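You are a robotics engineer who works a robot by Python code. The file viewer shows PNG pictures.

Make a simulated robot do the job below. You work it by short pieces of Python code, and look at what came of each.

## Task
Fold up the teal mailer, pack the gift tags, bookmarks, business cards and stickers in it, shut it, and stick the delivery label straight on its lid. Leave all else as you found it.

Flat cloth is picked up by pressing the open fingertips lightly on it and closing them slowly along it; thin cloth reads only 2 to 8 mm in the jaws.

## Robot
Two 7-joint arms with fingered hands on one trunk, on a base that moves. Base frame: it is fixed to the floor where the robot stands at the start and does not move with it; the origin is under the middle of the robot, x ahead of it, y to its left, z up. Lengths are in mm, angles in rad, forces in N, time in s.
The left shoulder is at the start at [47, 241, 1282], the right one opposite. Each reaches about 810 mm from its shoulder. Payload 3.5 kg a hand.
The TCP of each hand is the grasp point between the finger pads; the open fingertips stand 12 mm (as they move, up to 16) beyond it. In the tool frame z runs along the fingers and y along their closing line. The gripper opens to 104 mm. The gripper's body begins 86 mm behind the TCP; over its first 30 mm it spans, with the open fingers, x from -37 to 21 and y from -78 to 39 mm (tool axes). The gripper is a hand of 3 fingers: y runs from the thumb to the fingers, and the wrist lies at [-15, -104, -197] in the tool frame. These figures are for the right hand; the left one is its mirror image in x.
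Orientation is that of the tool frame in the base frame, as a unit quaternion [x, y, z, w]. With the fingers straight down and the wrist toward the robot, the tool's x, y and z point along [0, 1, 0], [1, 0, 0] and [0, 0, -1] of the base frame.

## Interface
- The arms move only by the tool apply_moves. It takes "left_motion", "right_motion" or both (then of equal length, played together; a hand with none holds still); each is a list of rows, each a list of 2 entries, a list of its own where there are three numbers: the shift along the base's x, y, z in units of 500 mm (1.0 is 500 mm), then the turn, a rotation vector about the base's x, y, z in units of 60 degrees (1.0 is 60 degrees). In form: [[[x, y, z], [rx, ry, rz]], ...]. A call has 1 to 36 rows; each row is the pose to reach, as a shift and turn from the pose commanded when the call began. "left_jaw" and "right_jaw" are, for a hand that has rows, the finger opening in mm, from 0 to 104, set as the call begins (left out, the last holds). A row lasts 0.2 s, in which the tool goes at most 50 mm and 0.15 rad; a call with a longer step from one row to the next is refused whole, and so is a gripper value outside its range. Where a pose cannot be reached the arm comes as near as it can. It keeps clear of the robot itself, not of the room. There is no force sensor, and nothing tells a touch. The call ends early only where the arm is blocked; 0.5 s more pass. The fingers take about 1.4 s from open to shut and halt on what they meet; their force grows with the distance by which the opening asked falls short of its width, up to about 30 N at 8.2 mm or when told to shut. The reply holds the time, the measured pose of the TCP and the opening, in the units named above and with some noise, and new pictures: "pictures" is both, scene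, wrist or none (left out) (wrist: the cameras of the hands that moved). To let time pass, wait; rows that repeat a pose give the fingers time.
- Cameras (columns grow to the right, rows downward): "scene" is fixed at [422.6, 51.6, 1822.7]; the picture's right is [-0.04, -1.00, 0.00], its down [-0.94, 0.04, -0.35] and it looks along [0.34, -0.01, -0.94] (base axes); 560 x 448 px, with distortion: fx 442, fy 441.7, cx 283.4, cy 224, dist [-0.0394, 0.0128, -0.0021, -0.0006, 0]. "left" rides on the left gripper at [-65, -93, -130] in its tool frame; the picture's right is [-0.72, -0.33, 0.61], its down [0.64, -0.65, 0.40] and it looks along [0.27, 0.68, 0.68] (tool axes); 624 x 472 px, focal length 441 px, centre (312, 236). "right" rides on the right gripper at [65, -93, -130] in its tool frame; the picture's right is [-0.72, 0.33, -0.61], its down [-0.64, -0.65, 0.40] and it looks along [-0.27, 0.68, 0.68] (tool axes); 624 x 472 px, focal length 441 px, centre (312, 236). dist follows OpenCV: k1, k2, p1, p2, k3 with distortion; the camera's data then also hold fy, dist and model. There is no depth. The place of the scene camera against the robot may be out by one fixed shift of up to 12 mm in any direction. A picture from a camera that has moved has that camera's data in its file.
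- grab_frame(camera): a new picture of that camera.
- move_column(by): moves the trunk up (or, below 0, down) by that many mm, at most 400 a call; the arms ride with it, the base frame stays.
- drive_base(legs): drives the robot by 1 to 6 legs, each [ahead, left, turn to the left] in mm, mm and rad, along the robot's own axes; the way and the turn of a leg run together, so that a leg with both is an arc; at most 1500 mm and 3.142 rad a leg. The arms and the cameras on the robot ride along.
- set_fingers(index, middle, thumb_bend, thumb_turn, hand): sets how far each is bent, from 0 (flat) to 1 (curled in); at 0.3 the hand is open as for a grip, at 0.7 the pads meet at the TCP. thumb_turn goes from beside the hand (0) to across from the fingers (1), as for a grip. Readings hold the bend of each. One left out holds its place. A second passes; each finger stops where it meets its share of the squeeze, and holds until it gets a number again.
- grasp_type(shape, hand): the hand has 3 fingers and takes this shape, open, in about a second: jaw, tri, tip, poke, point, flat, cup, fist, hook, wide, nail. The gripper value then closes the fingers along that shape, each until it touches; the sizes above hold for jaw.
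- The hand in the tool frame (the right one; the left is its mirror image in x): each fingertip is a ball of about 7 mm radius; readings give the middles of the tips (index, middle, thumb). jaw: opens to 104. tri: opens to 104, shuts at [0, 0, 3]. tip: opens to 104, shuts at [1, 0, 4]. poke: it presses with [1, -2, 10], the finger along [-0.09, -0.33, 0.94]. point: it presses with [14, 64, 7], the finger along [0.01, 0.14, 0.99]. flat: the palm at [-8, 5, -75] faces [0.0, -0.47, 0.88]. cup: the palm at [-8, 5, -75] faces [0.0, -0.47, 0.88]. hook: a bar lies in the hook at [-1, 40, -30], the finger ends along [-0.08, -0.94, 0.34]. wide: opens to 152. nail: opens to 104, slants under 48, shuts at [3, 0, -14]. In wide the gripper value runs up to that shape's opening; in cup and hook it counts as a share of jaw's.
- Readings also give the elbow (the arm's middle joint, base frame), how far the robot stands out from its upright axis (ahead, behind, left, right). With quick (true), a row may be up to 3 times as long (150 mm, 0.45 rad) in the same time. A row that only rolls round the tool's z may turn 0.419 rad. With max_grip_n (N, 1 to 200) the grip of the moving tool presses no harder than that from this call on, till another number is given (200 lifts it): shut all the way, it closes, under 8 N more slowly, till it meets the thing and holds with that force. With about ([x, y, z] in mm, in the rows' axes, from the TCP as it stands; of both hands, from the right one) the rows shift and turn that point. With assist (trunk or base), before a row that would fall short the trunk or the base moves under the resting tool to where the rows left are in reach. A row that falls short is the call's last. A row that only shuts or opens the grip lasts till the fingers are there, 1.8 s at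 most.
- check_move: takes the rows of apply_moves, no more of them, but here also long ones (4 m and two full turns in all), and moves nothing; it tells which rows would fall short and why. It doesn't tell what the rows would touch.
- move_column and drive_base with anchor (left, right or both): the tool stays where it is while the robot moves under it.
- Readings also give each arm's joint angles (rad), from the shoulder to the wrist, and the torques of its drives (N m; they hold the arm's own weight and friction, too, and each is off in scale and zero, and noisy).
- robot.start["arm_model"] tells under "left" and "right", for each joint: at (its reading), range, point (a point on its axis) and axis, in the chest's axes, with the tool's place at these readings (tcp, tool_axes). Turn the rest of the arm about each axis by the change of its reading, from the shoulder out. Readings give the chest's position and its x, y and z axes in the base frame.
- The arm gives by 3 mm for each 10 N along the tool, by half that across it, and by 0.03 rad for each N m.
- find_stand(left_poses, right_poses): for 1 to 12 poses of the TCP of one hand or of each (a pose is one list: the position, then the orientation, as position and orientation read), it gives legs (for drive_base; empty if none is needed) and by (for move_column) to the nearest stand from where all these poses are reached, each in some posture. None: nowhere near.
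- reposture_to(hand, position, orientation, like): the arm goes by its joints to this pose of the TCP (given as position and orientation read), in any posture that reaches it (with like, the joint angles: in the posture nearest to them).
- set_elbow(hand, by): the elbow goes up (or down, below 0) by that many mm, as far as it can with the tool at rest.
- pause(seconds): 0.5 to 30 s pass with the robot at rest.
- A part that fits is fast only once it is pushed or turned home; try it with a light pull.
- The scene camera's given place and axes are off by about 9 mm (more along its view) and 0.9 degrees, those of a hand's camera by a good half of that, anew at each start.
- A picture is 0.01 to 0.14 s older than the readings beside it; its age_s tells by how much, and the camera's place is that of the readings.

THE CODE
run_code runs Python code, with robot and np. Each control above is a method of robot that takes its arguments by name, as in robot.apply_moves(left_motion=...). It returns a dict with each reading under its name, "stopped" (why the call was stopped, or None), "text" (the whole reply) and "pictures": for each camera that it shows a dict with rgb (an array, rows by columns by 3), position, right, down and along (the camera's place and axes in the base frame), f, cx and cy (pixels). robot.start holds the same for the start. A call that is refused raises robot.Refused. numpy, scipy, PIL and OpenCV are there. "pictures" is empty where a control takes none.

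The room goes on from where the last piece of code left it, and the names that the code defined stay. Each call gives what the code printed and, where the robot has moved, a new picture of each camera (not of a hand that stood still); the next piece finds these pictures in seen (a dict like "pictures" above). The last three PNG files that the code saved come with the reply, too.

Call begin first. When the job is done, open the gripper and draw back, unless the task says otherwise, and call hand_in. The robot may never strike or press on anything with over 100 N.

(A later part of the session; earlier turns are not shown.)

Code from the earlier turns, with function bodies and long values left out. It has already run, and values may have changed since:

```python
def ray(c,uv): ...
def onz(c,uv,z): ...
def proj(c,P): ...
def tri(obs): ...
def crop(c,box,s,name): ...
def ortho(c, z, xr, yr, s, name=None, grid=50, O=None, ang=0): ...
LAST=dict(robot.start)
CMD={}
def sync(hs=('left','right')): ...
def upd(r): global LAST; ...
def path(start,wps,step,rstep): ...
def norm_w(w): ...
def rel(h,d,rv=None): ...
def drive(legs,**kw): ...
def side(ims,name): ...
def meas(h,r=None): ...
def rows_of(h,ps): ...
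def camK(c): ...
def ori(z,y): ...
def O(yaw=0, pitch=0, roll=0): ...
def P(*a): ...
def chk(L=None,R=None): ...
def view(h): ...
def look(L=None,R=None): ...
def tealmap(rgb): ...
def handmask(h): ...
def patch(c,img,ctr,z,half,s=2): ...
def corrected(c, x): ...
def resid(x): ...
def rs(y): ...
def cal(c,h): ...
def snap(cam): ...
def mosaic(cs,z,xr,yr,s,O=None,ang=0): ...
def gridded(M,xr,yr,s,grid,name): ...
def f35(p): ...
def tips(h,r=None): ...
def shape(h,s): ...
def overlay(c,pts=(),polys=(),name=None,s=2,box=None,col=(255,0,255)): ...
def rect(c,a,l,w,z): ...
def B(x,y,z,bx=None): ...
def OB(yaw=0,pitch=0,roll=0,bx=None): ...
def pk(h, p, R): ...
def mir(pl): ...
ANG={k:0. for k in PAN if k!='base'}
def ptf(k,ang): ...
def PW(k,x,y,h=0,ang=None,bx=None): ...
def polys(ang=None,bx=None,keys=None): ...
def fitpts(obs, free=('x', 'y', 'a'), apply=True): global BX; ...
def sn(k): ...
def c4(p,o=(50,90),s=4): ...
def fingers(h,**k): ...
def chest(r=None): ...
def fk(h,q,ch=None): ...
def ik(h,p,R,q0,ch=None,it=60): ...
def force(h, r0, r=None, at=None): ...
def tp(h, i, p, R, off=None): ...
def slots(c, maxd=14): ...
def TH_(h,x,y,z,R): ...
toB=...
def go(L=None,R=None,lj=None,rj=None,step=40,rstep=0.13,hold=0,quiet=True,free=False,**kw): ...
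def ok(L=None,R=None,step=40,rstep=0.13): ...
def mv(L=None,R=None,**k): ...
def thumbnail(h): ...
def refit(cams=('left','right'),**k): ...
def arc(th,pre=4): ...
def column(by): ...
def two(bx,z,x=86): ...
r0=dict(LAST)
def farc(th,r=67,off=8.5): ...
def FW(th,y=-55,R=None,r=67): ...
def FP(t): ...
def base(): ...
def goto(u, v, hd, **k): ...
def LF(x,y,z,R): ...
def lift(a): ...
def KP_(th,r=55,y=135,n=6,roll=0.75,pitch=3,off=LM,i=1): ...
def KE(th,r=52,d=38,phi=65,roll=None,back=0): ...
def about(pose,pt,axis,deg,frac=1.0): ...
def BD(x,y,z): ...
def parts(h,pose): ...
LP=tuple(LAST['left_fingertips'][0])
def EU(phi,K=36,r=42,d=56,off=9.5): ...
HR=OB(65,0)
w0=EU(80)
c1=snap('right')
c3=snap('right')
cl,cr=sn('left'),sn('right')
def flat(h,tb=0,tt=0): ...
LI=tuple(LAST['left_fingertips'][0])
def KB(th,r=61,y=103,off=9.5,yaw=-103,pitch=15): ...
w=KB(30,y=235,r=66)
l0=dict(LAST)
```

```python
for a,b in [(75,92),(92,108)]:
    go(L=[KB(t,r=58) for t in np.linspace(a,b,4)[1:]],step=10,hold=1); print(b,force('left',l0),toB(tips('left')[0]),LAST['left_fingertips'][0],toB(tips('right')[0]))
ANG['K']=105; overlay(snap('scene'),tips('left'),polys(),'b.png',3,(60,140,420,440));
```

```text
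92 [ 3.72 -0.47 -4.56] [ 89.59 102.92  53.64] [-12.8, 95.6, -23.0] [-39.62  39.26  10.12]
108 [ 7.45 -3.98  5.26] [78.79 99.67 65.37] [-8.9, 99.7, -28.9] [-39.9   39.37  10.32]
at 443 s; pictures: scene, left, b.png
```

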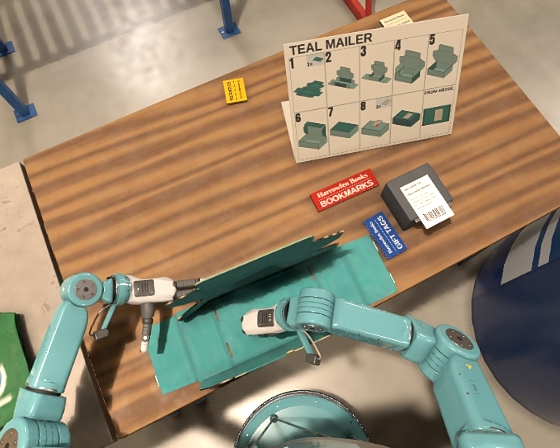

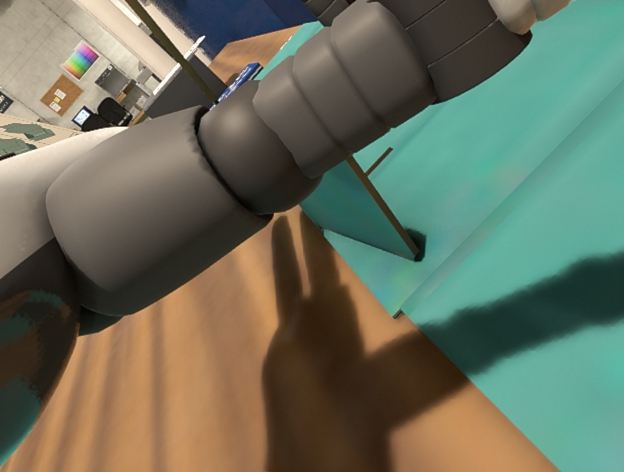

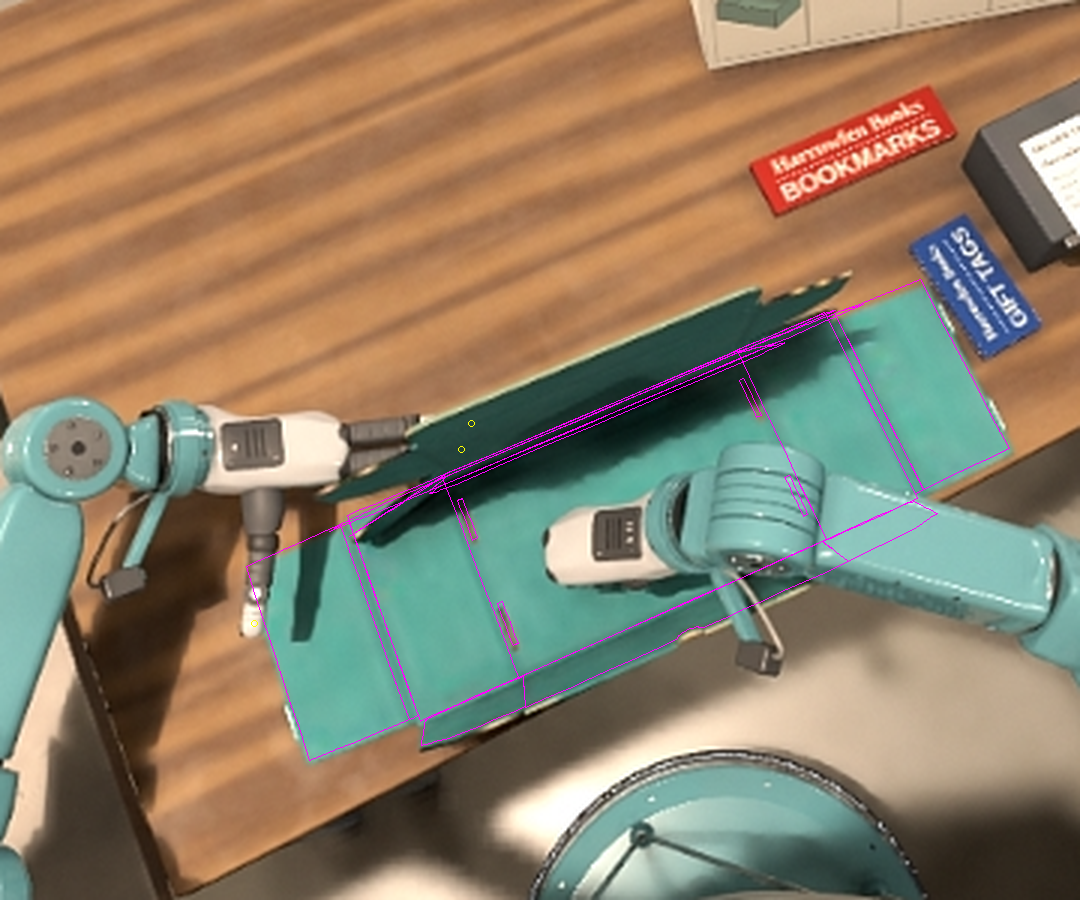

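```python
go(L=[KB(97,r=50)],step=8,hold=1); print(toB(tips('left')[0]),force('left',l0))
for tb in (0.45,0.7,1.0):
    upd(robot.set_fingers(hand='left',thumb_bend=tb,thumb_turn=0.1)); upd(robot.pause(seconds=1.5)); print(LAST['left_bend'],LAST['left_fingertips'][2],toB(tips('left')[2]),toB(tips('left')[0]))
ANG['K']=93; overlay(snap('scene'),tips('left'),polys(),'b.png',5,(100,230,300,400));
```

```text
[ 92.06 101.23  56.12] [ 0.28  0.63 -2.  ]
[0.0, 0.0, 0.38, 0.19] [-101.1, -15.5, -64.6] [ 25.3  238.92  61.74] [ 86.63 102.7   54.66]
[0.1, 0.0, 0.77, 0.22] [-91.1, 8.0, -50.5] [ 29.48 210.89  54.78] [ 85.37 111.29  40.21]
[0.0, 0.0, 1.0, 0.04] [-36.8, 42.4, -51.8] [ 75.24 167.56  62.63] [ 95.29 103.19  49.32]
at 454 s; pictures: scene, left, b.png
```

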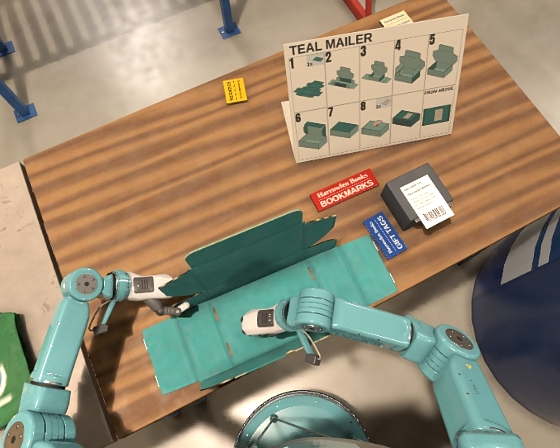

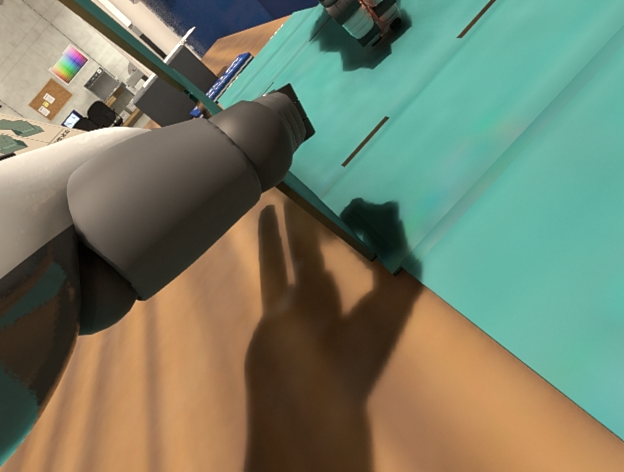

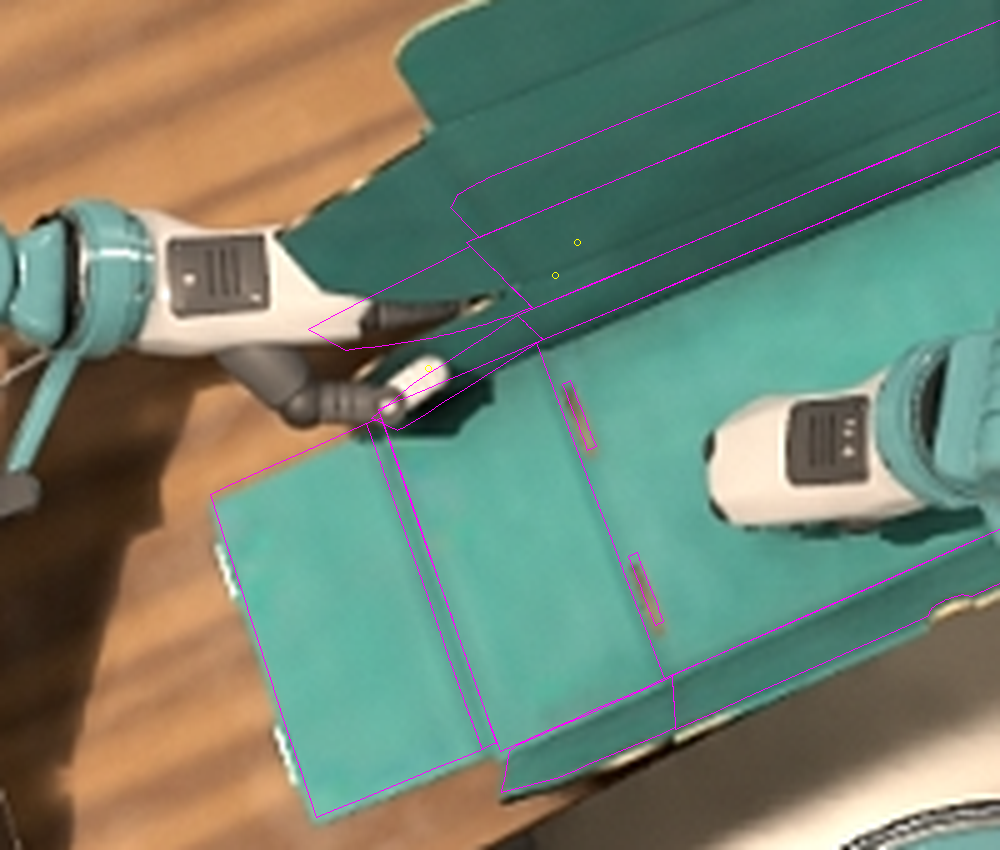

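```python
W=[KB(101,r=50,yaw=-108),KB(103,r=50,yaw=-116),KB(104,r=50,yaw=-124)]
print(ok(L=W))
for w in W:
    go(L=w,step=8,rstep=0.07,hold=1); print(toB(tips('left')[0]),toB(tips('left')[2]),LAST['left_bend'])
ANG['K']=95;ANG['Kel']=-15; overlay(snap('scene'),tips('left'),polys(),'b.png',5,(100,230,300,400));
```

```text
True
[90.92 99.15 54.88] [ 74.34 165.54  60.86] [0.0, 0.0, 1.0, 0.04]
[ 86.02 101.56  51.64] [ 74.75 169.58  62.79] [0.0, 0.0, 0.97, 0.01]
[ 84.02 102.99  44.7 ] [ 90.   165.26  64.39] [0.03, 0.0, 1.0, 0.16]
at 458 s; pictures: scene, left, b.png
```

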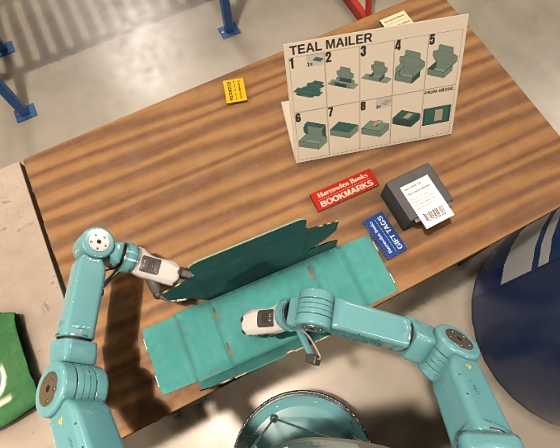

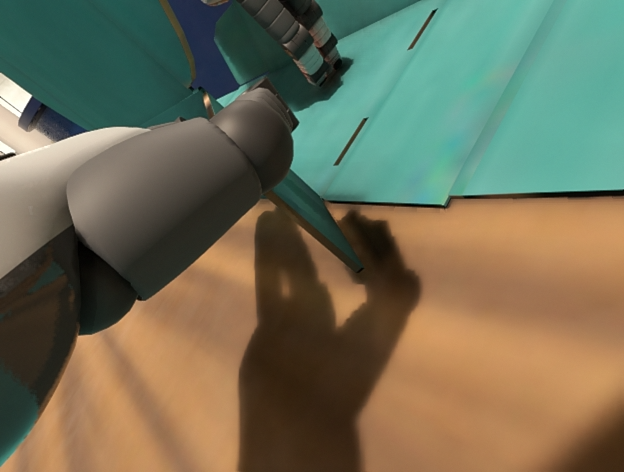

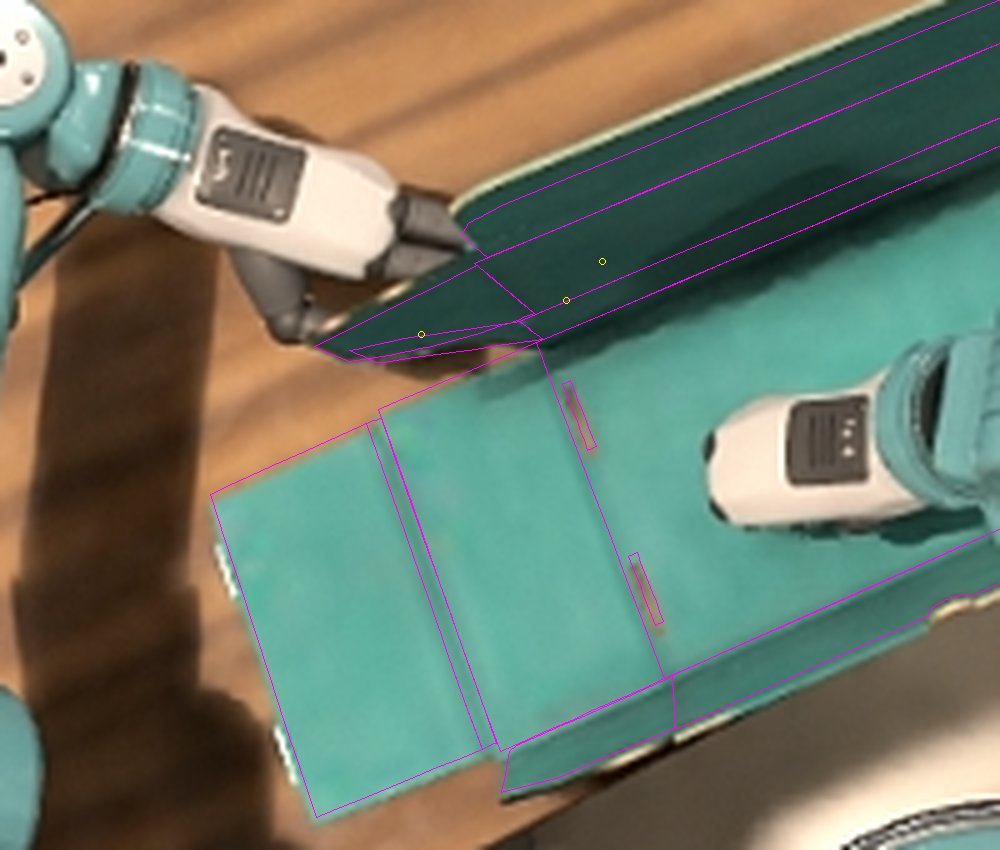

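```python
upd(robot.set_fingers(hand='left',thumb_bend=0,thumb_turn=0,index=0,middle=0)); upd(robot.pause(seconds=4)); print(LAST['left_bend'])
c1=snap('left'); l0=dict(LAST)
go(L=[KB(t,r=58,yaw=-120) for t in (104,109,114)],step=8,hold=1); print(force('left',l0),toB(tips('left')[0]),LAST['left_fingertips'][0],toB(tips('right')[0]))
ANG['K']=110;ANG['Kel']=0; side([overlay(c1,[],polys(dict(ANG,K=93)),s=1),overlay(snap('left'),[],polys(),s=1)],'a.png'); overlay(snap('scene'),tips('left'),polys(),'b.png',3,(60,140,420,440));
```

```text
[0.0, 0.0, 0.06, 0.0]
[ 1.46 -0.96  2.44] [ 66.29 111.6   48.59] [-18.3, 89.4, -17.8] [-38.9   39.2   10.22]
at 465 s; pictures: scene, left, a.png, b.png
```

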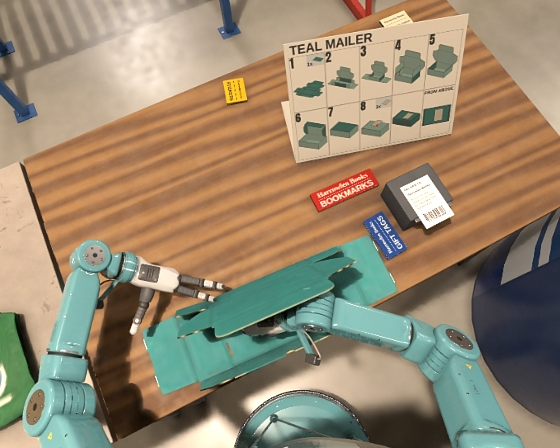

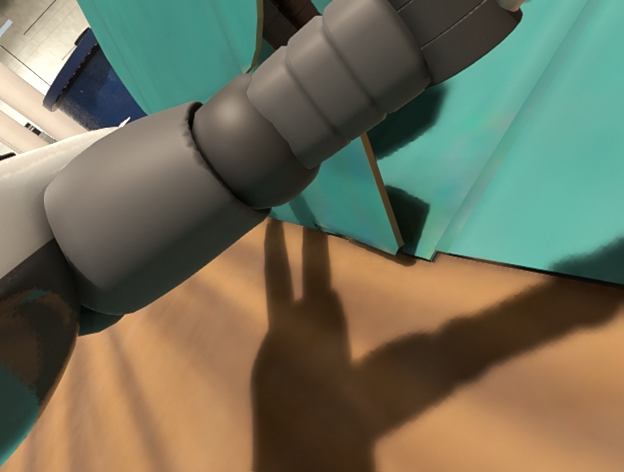

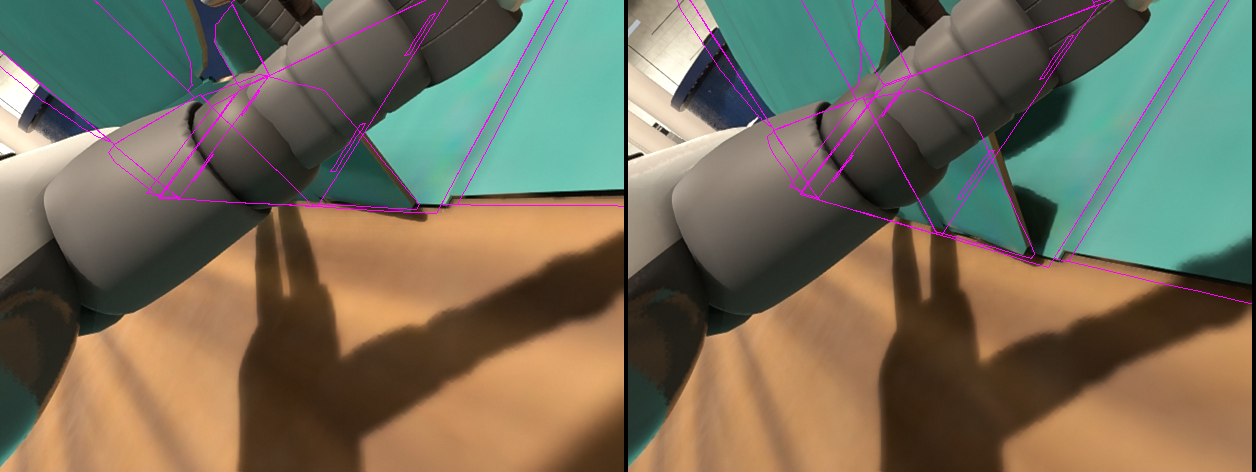

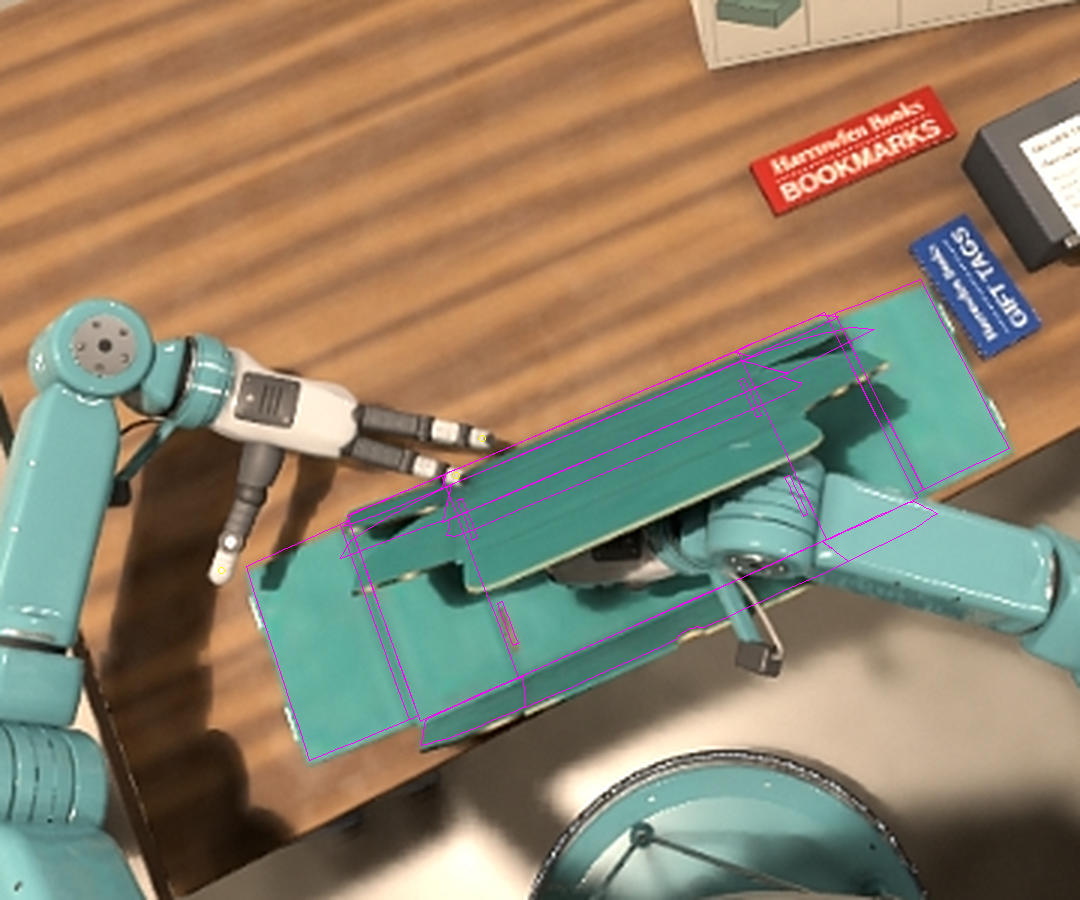

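```python
go(L=[KB(t,r=58,yaw=-112) for t in (100,85,70,60)],step=10,hold=1)
go(R=rel('right',(0,0,30)))
mv(R=[(B(-40,0,125),OB(60,0)),(B(-130,-40,125),OB(55,0))])
shape('right','poke'); upd(robot.set_fingers(hand='right',index=0,middle=0)); upd(robot.pause(seconds=6)); print(LAST['right_fingertips'])
RM=tuple(LAST['right_fingertips'][1])
cs=snap('scene'); cr=snap('right')
ANG['K']=72
overlay(cs,[],polys(),'b.png',3,(60,140,420,440))
ST=lambda x,z,y=85:tp('right',1,B(x,y,z),OB(58,8),off=RM)
print(ok(R=[ST(-140,110),ST(-140,14),ST(-96,14)]))
```

```text
[[12.1, 96.9, -25.0], [-11.0, 106.2, -19.0], [7.6, -2.8, -39.3]]
('right hand would fall short', 'row 1, 2 (row 1: joint 4 at its end (1 is at the shoulder); short by 92.0 mm and 0.14 rad; another posture of the arm reaches the last pose; with assist the robot looks for a place from which the rows are in reach)')
False
at 479 s; pictures: scene, right, left, b.png
```

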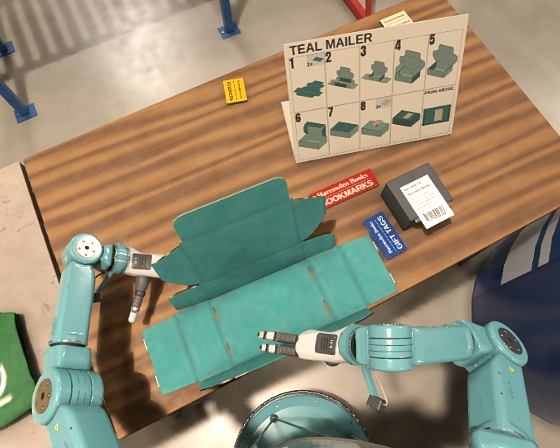

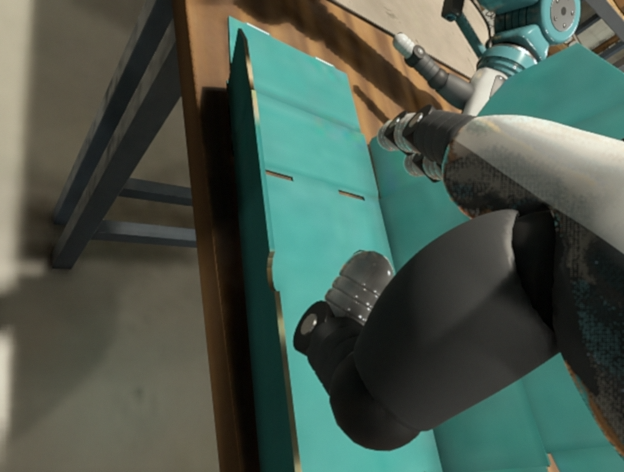

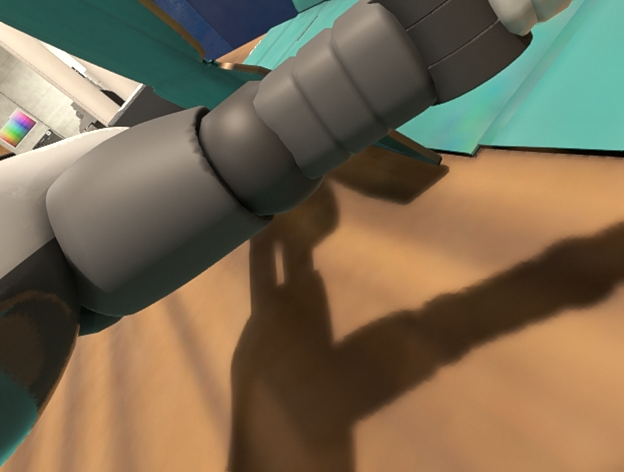

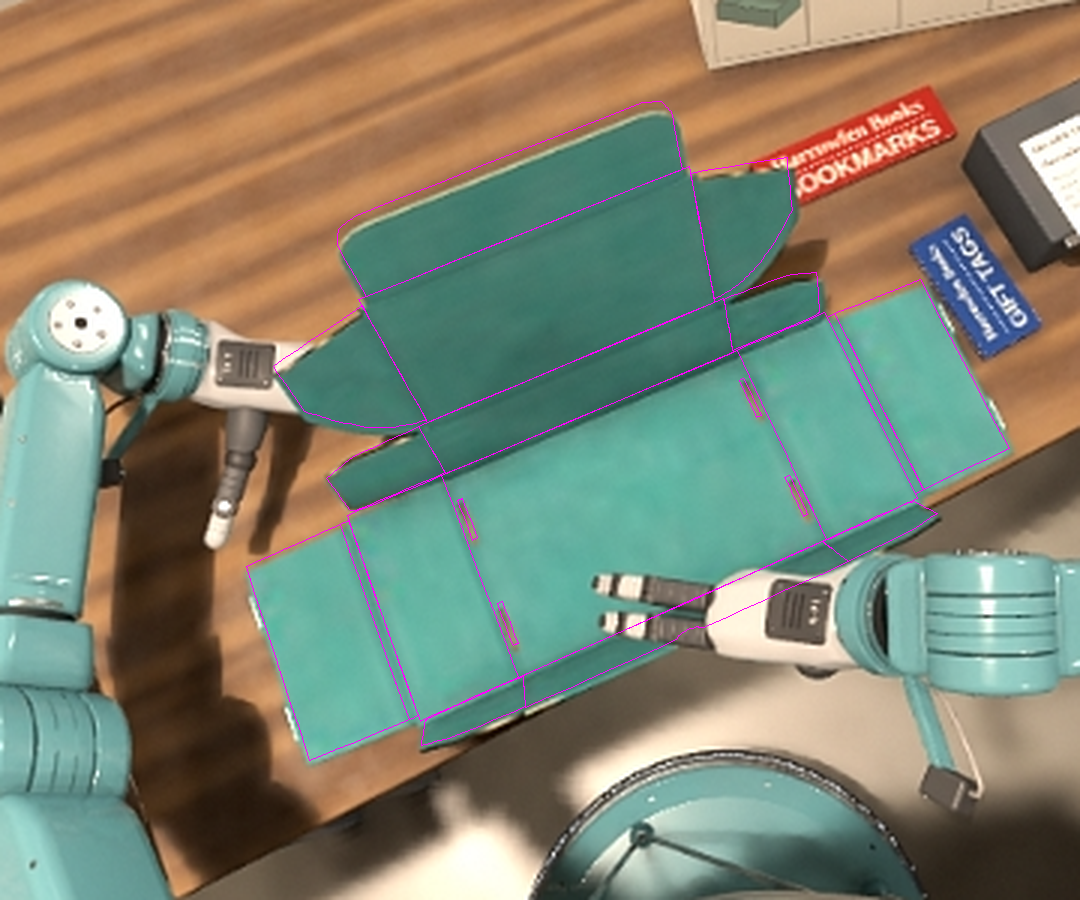

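```python
goto(125,-50,-35,anchor='left')
print(toB(tips('left')[0]))
ST=lambda x,z,y=85:tp('right',1,B(x,y,z),OB(60,8),off=RM)
print(ok(L=[KB(t,r=58,yaw=-115) for t in (70,100,120,143)]))
mv(R=[ST(-135,110),ST(-135,14)],quiet=False)
r0=dict(LAST)
go(R=ST(-97,14),step=8,hold=1); print(force('right',r0),toB(tips('right')[1]))
```

```text
base [130.9, 5.4, -0.18] [513.0, 240.0, 604.0, 443.0]
base uv [121.3 -49.4 -34.8]
[117.22 103.72  43.94]
True
('right hand would fall short', "row 2, 3 (row 2: the arm would meet the robot's body; short by 46.0 mm and 0.14 rad; another posture of the arm reaches the last pose; with assist the robot looks for a place from which the rows are in reach)")
Traceback (most recent call last):
  File "code70", line 6, in <module>
    mv(R=[ST(-135,110),ST(-135,14)],quiet=False)
    ~~^^^^^^^^^^^^^^^^^^^^^^^^^^^^^^^^^^^^^^^^^^
  File "code32", line 42, in mv
    if not ok(L,R): raise RuntimeError('not in reach')
                    ^^^^^^^^^^^^^^^^^^^^^^^^^^^^^^^^^^
RuntimeError: not in reach
at 482 s; pictures: scene, right
```

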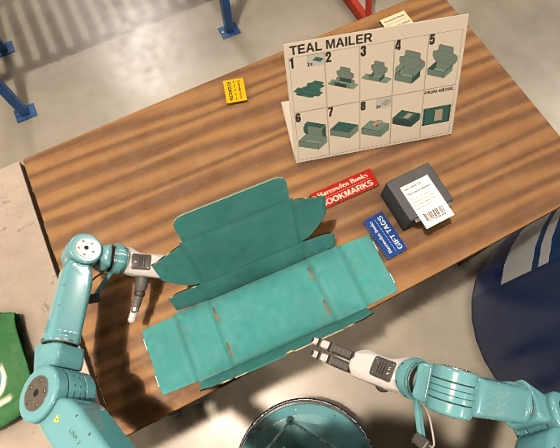

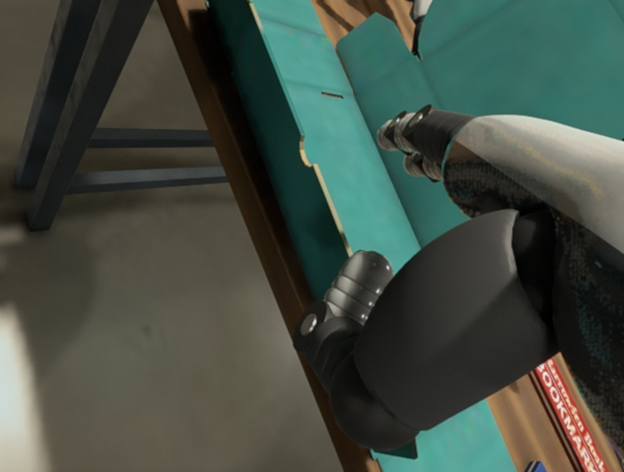

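```python
goto(80,-45,-35,anchor='left')
print(toB(tips('left')[0]),LAST['left_joint angles'])
for yaw in (60,68,75):
    ST=lambda x,z,y=80:tp('right',1,B(x,y,z),OB(yaw,8),off=RM)
    if ok(R=[ST(-128,110),ST(-128,14),ST(-96,14)]): break
print(yaw, ok(L=[KB(t,r=58,yaw=-112) for t in (70,100,120,143)]))
```

```text
base [97.5, -4.4, -0.179] [553.0, 240.0, 625.0, 443.0]
base uv [ 86.9 -44.5 -34.8]
[118.58 105.28  44.86] [0.984, 0.824, -0.627, 0.653, 1.899, -1.6, -1.841]
60 True
at 484 s; pictures: scene, right
```

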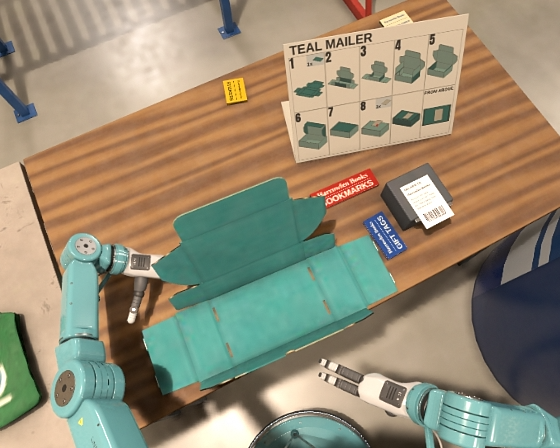

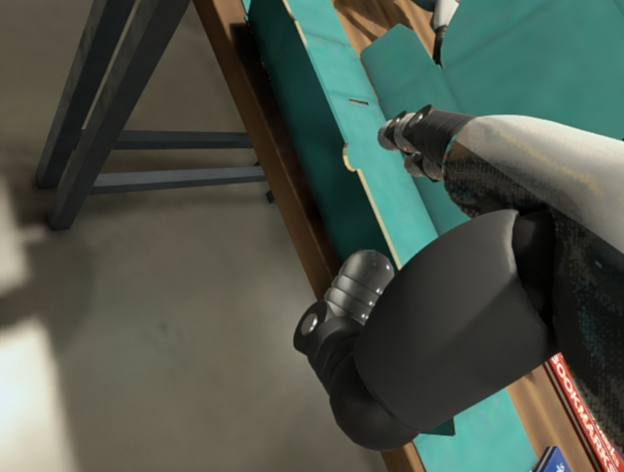

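```python
mv(R=[ST(-135,100),ST(-128,14)],quiet=False)
r0=dict(LAST)
go(R=ST(-96,13),step=8,hold=1); print(force('right',r0),toB(tips('right')[1]))
l0=dict(LAST)
def KB2(t): return KB(t,r=np.interp(t,[70,120,145],[60,60,60]),y=98,yaw=-112)
for a,b in [(62,90),(90,110),(110,127)]:
    go(L=[KB2(t) for t in np.linspace(a,b,4)[1:]],step=8,hold=1); print(b,force('left',l0),toB(tips('left')[0]),LAST['left_fingertips'][0],toB(tips('right')[1]))
ANG['K']=125; overlay(snap('scene'),tips('left'),polys(),'b.png',3,(60,148,420,448));
```

```text
right at [ 372.83 -157.33  781.6 ] err [-1.96  0.59  0.9 ] rot err [-0.  0.  0.] w 84.1
[ 0.12  0.36 -1.24] [-96.13  81.72  12.86]
90 [ 0.31 -0.71 -0.96] [89.95 96.91 62.93] [-11.9, 96.9, -26.9] [-98.98  85.07  19.1 ]
110 [ 2.49 -2.21 -1.15] [66.83 97.7  62.7 ] [-14.1, 97.6, -26.1] [-96.41  82.75  16.03]
127 [ 1.91 -2.28 -0.17] [57.1  95.64 59.45] [-8.2, 98.1, -27.5] [-97.56  75.05   6.76]
at 493 s; pictures: scene, right, left, b.png
```

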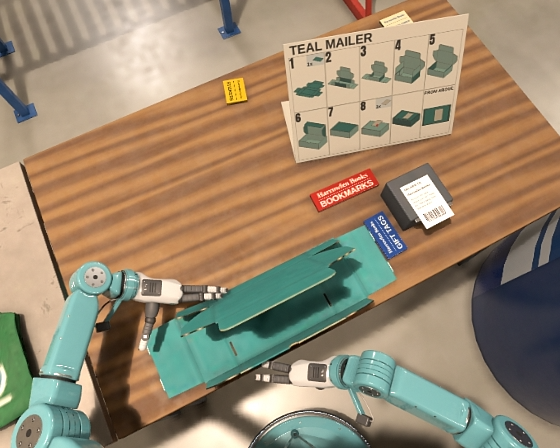

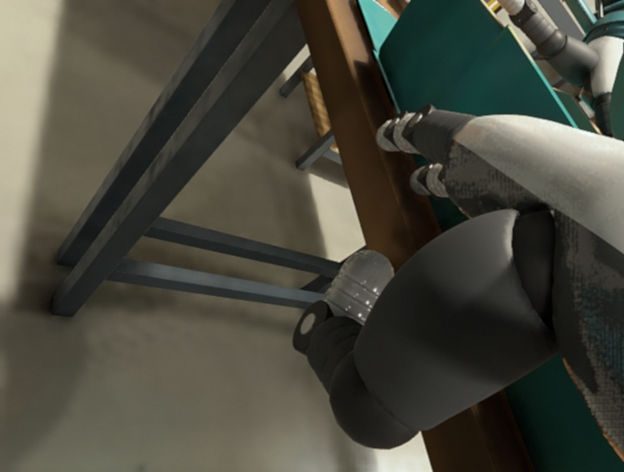

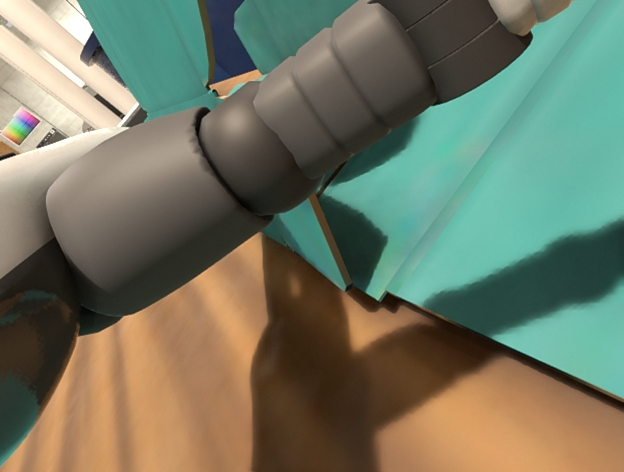

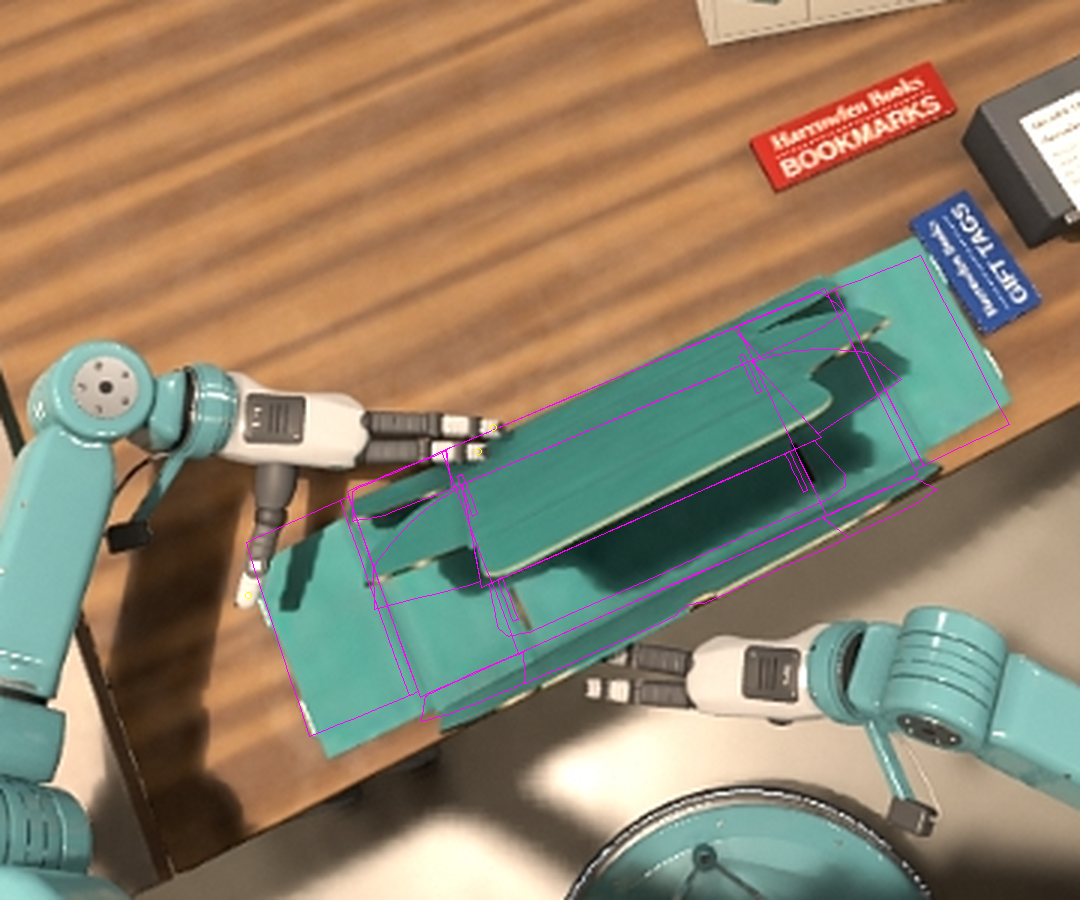

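```python
def scpt(p,o,s): return (o[0]+p[0]/s-0.5,o[1]+p[1]/s-0.5)
cs=snap('scene'); f=lambda p:scpt(p,(60,148),3)
ANG['K']=115
fitpts([(cs,f((331,757)),'Il',-76,287.5),(cs,f((1011,401)),'Ir',-76,-287.5),(cs,f((912,238)),'Ir',76,-287.5),(cs,f((372,585)),'Wl',287,184),(cs,f((889,322)),'Wr',287,-184)],('x','y','a','K'))
print(toB(tips('left')[0]),toB(tips('right')[1]))
TIPS=[]
for a,b in [(122,130),(130,138)]:
    go(L=[KB(t,r=59,y=104,yaw=-114) for t in np.linspace(a,b,3)],step=8,hold=1); print(b,force('left',l0),toB(tips('left')[0]),LAST['left_fingertips'][0],toB(tips('right')[1]))
ANG['K']=132; overlay(snap('scene'),tips('left'),polys(),'b.png',3,(60,148,420,448));
```

```text
{'x': np.float64(561.2), 'y': np.float64(-171.8), 'a': np.float64(-0.0), 'K': np.float64(116.6)} res [0.5 0.3 0.4 0.2 0.3]
[65.1  97.33 59.45] [-90.54  86.36   6.76]
130 [ 2.08 -3.62 -0.47] [ 45.98 108.43  52.2 ] [-19.1, 94.1, -23.3] [-99.31  96.94  12.05]
138 [ 1.79 -2.62  0.85] [ 46.21 103.96  46.21] [-9.8, 95.6, -23.8] [-91.28  98.39  22.59]
at 499 s; pictures: scene, left, b.png
```

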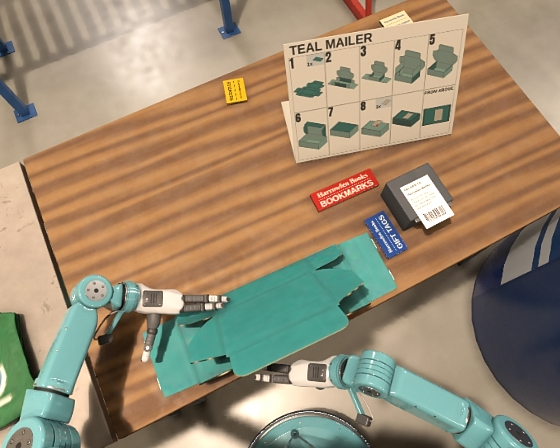

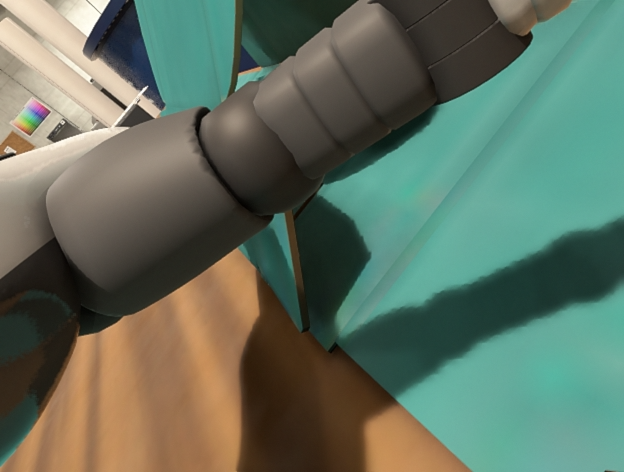

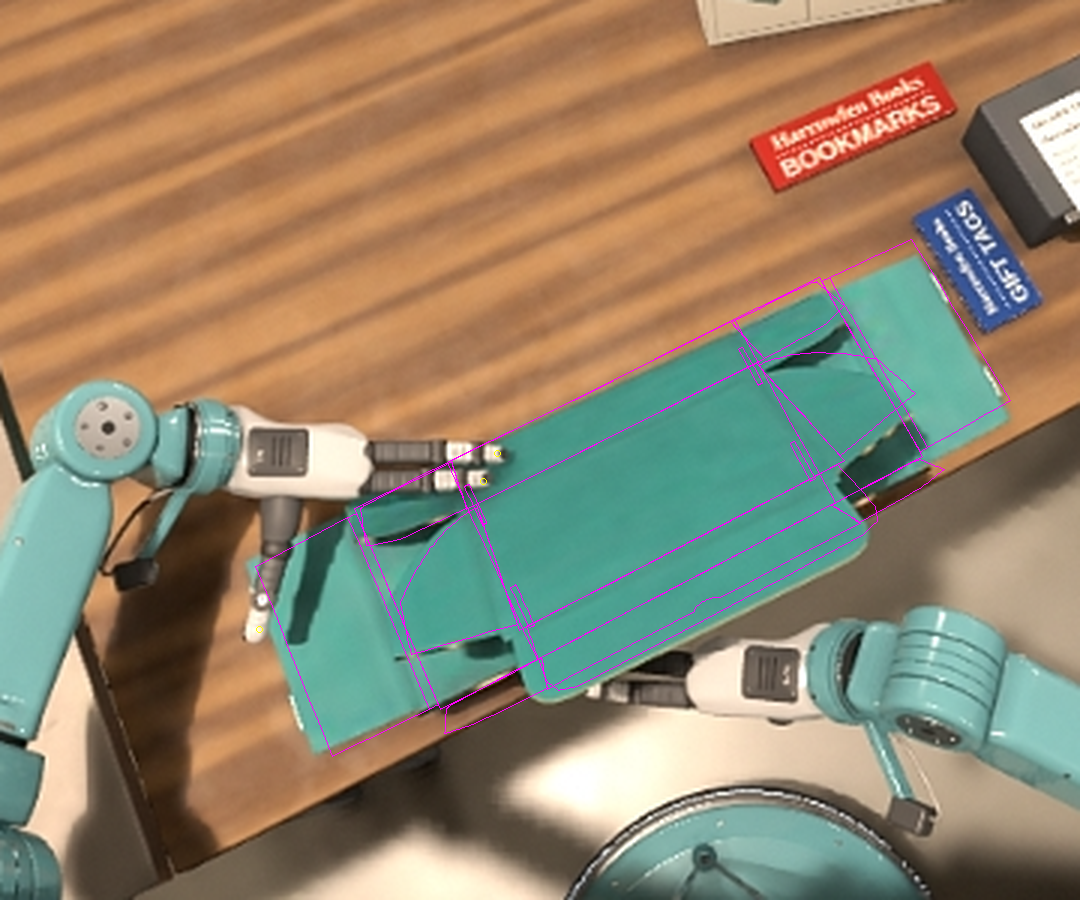

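```python
cs=snap('scene')
fitpts([(cs,f((317,752)),'Il',-76,287.5),(cs,f((1009,417)),'Ir',-76,-287.5),(cs,f((920,255)),'Ir',76,-287.5),(cs,f((396,659)),'Wl',287,184),(cs,f((917,417)),'Wr',287,-184)],('x','y','a','K'))
print(toB(tips('left')[0]))
go(L=[KB(t,r=59,y=104,yaw=-114) for t in (128,115,100,88,75)],step=8,hold=1)
go(R=rel('right',(-25,0,0)),hold=2)
ANG['K']=87; overlay(snap('scene'),tips('left'),polys(),'b.png',3,(60,148,420,448));
```

```text
{'x': np.float64(558.7), 'y': np.float64(-166.2), 'a': np.float64(-2.2), 'K': np.float64(133.2)} res [0.4 1.3 1.  1.3 1. ]
[ 44.97 100.09  46.21]
at 503 s; pictures: scene, right, left, b.png
```

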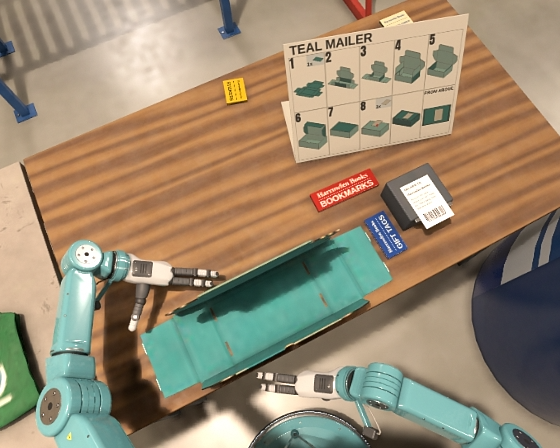

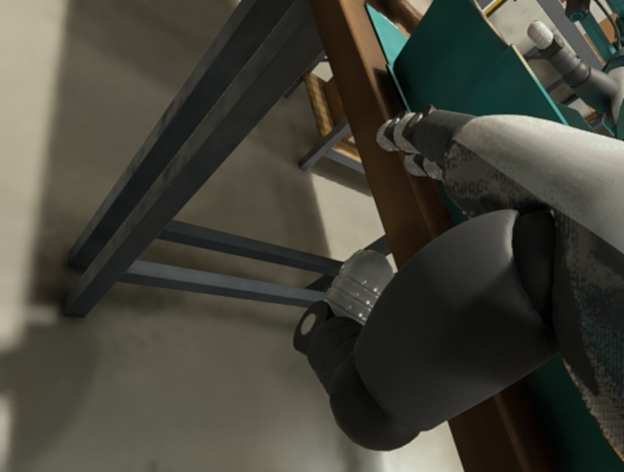

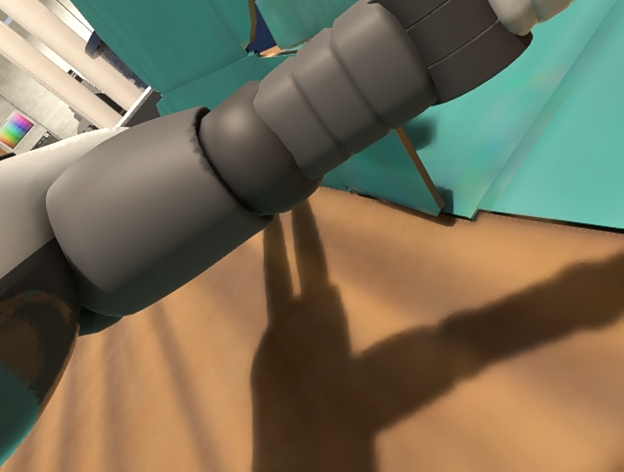

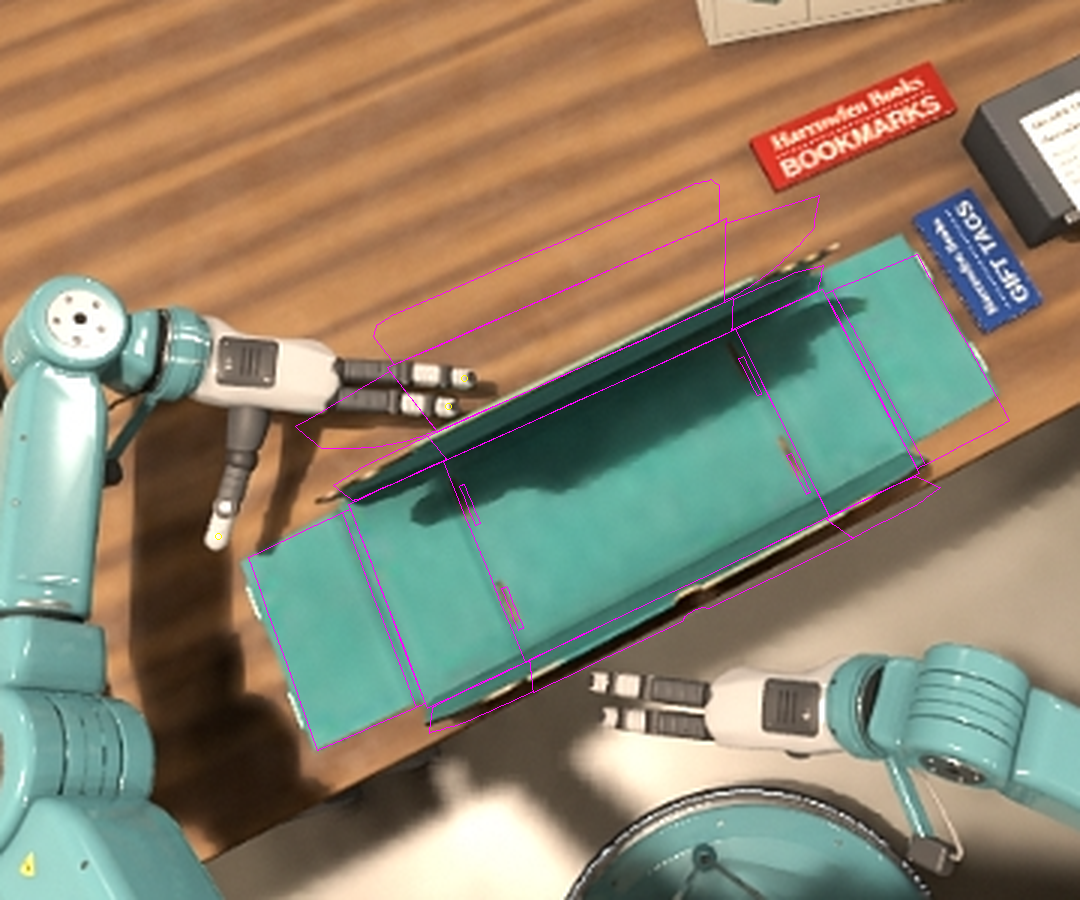

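```python
p,Rc=CMD['left']
go(L=(p+P(0,120,15),Rc),R=rel('right',(-10,-20,40)))
mv(L=(B(60,330,130),OB(-95,25)),R=(B(-150,-150,140),OB(45,10)))
shape('left','poke');shape('right','poke')
cl,cr,cs=snap('left'),snap('right'),snap('scene')
o=slots(cl,20)+slots(cr,20); print(len(o))
ANG['K']=95
fitpts(o+[(cs,f((317,749)),'Il',-76,287.5),(cs,f((996,396)),'Ir',-76,-287.5),(cs,f((903,233)),'Ir',76,-287.5),(cs,f((318,501)),'Wl',287,184),(cs,f((839,244)),'Wr',287,-184),(cs,f((690,593)),'F',-156,0)],('x','y','a','K','F'))
overlay(cl,[],polys(),'a.png',2);overlay(cr,[],polys(),'b.png',2);
```

```text
0
{'x': np.float64(570.1), 'y': np.float64(-165.0), 'a': np.float64(-0.2), 'K': np.float64(101.9), 'F': np.float64(72.2)} res [0.5 0.4 1.2 0.5 0.2 0.2]
at 509 s; pictures: scene, right, left, a.png, b.png
```

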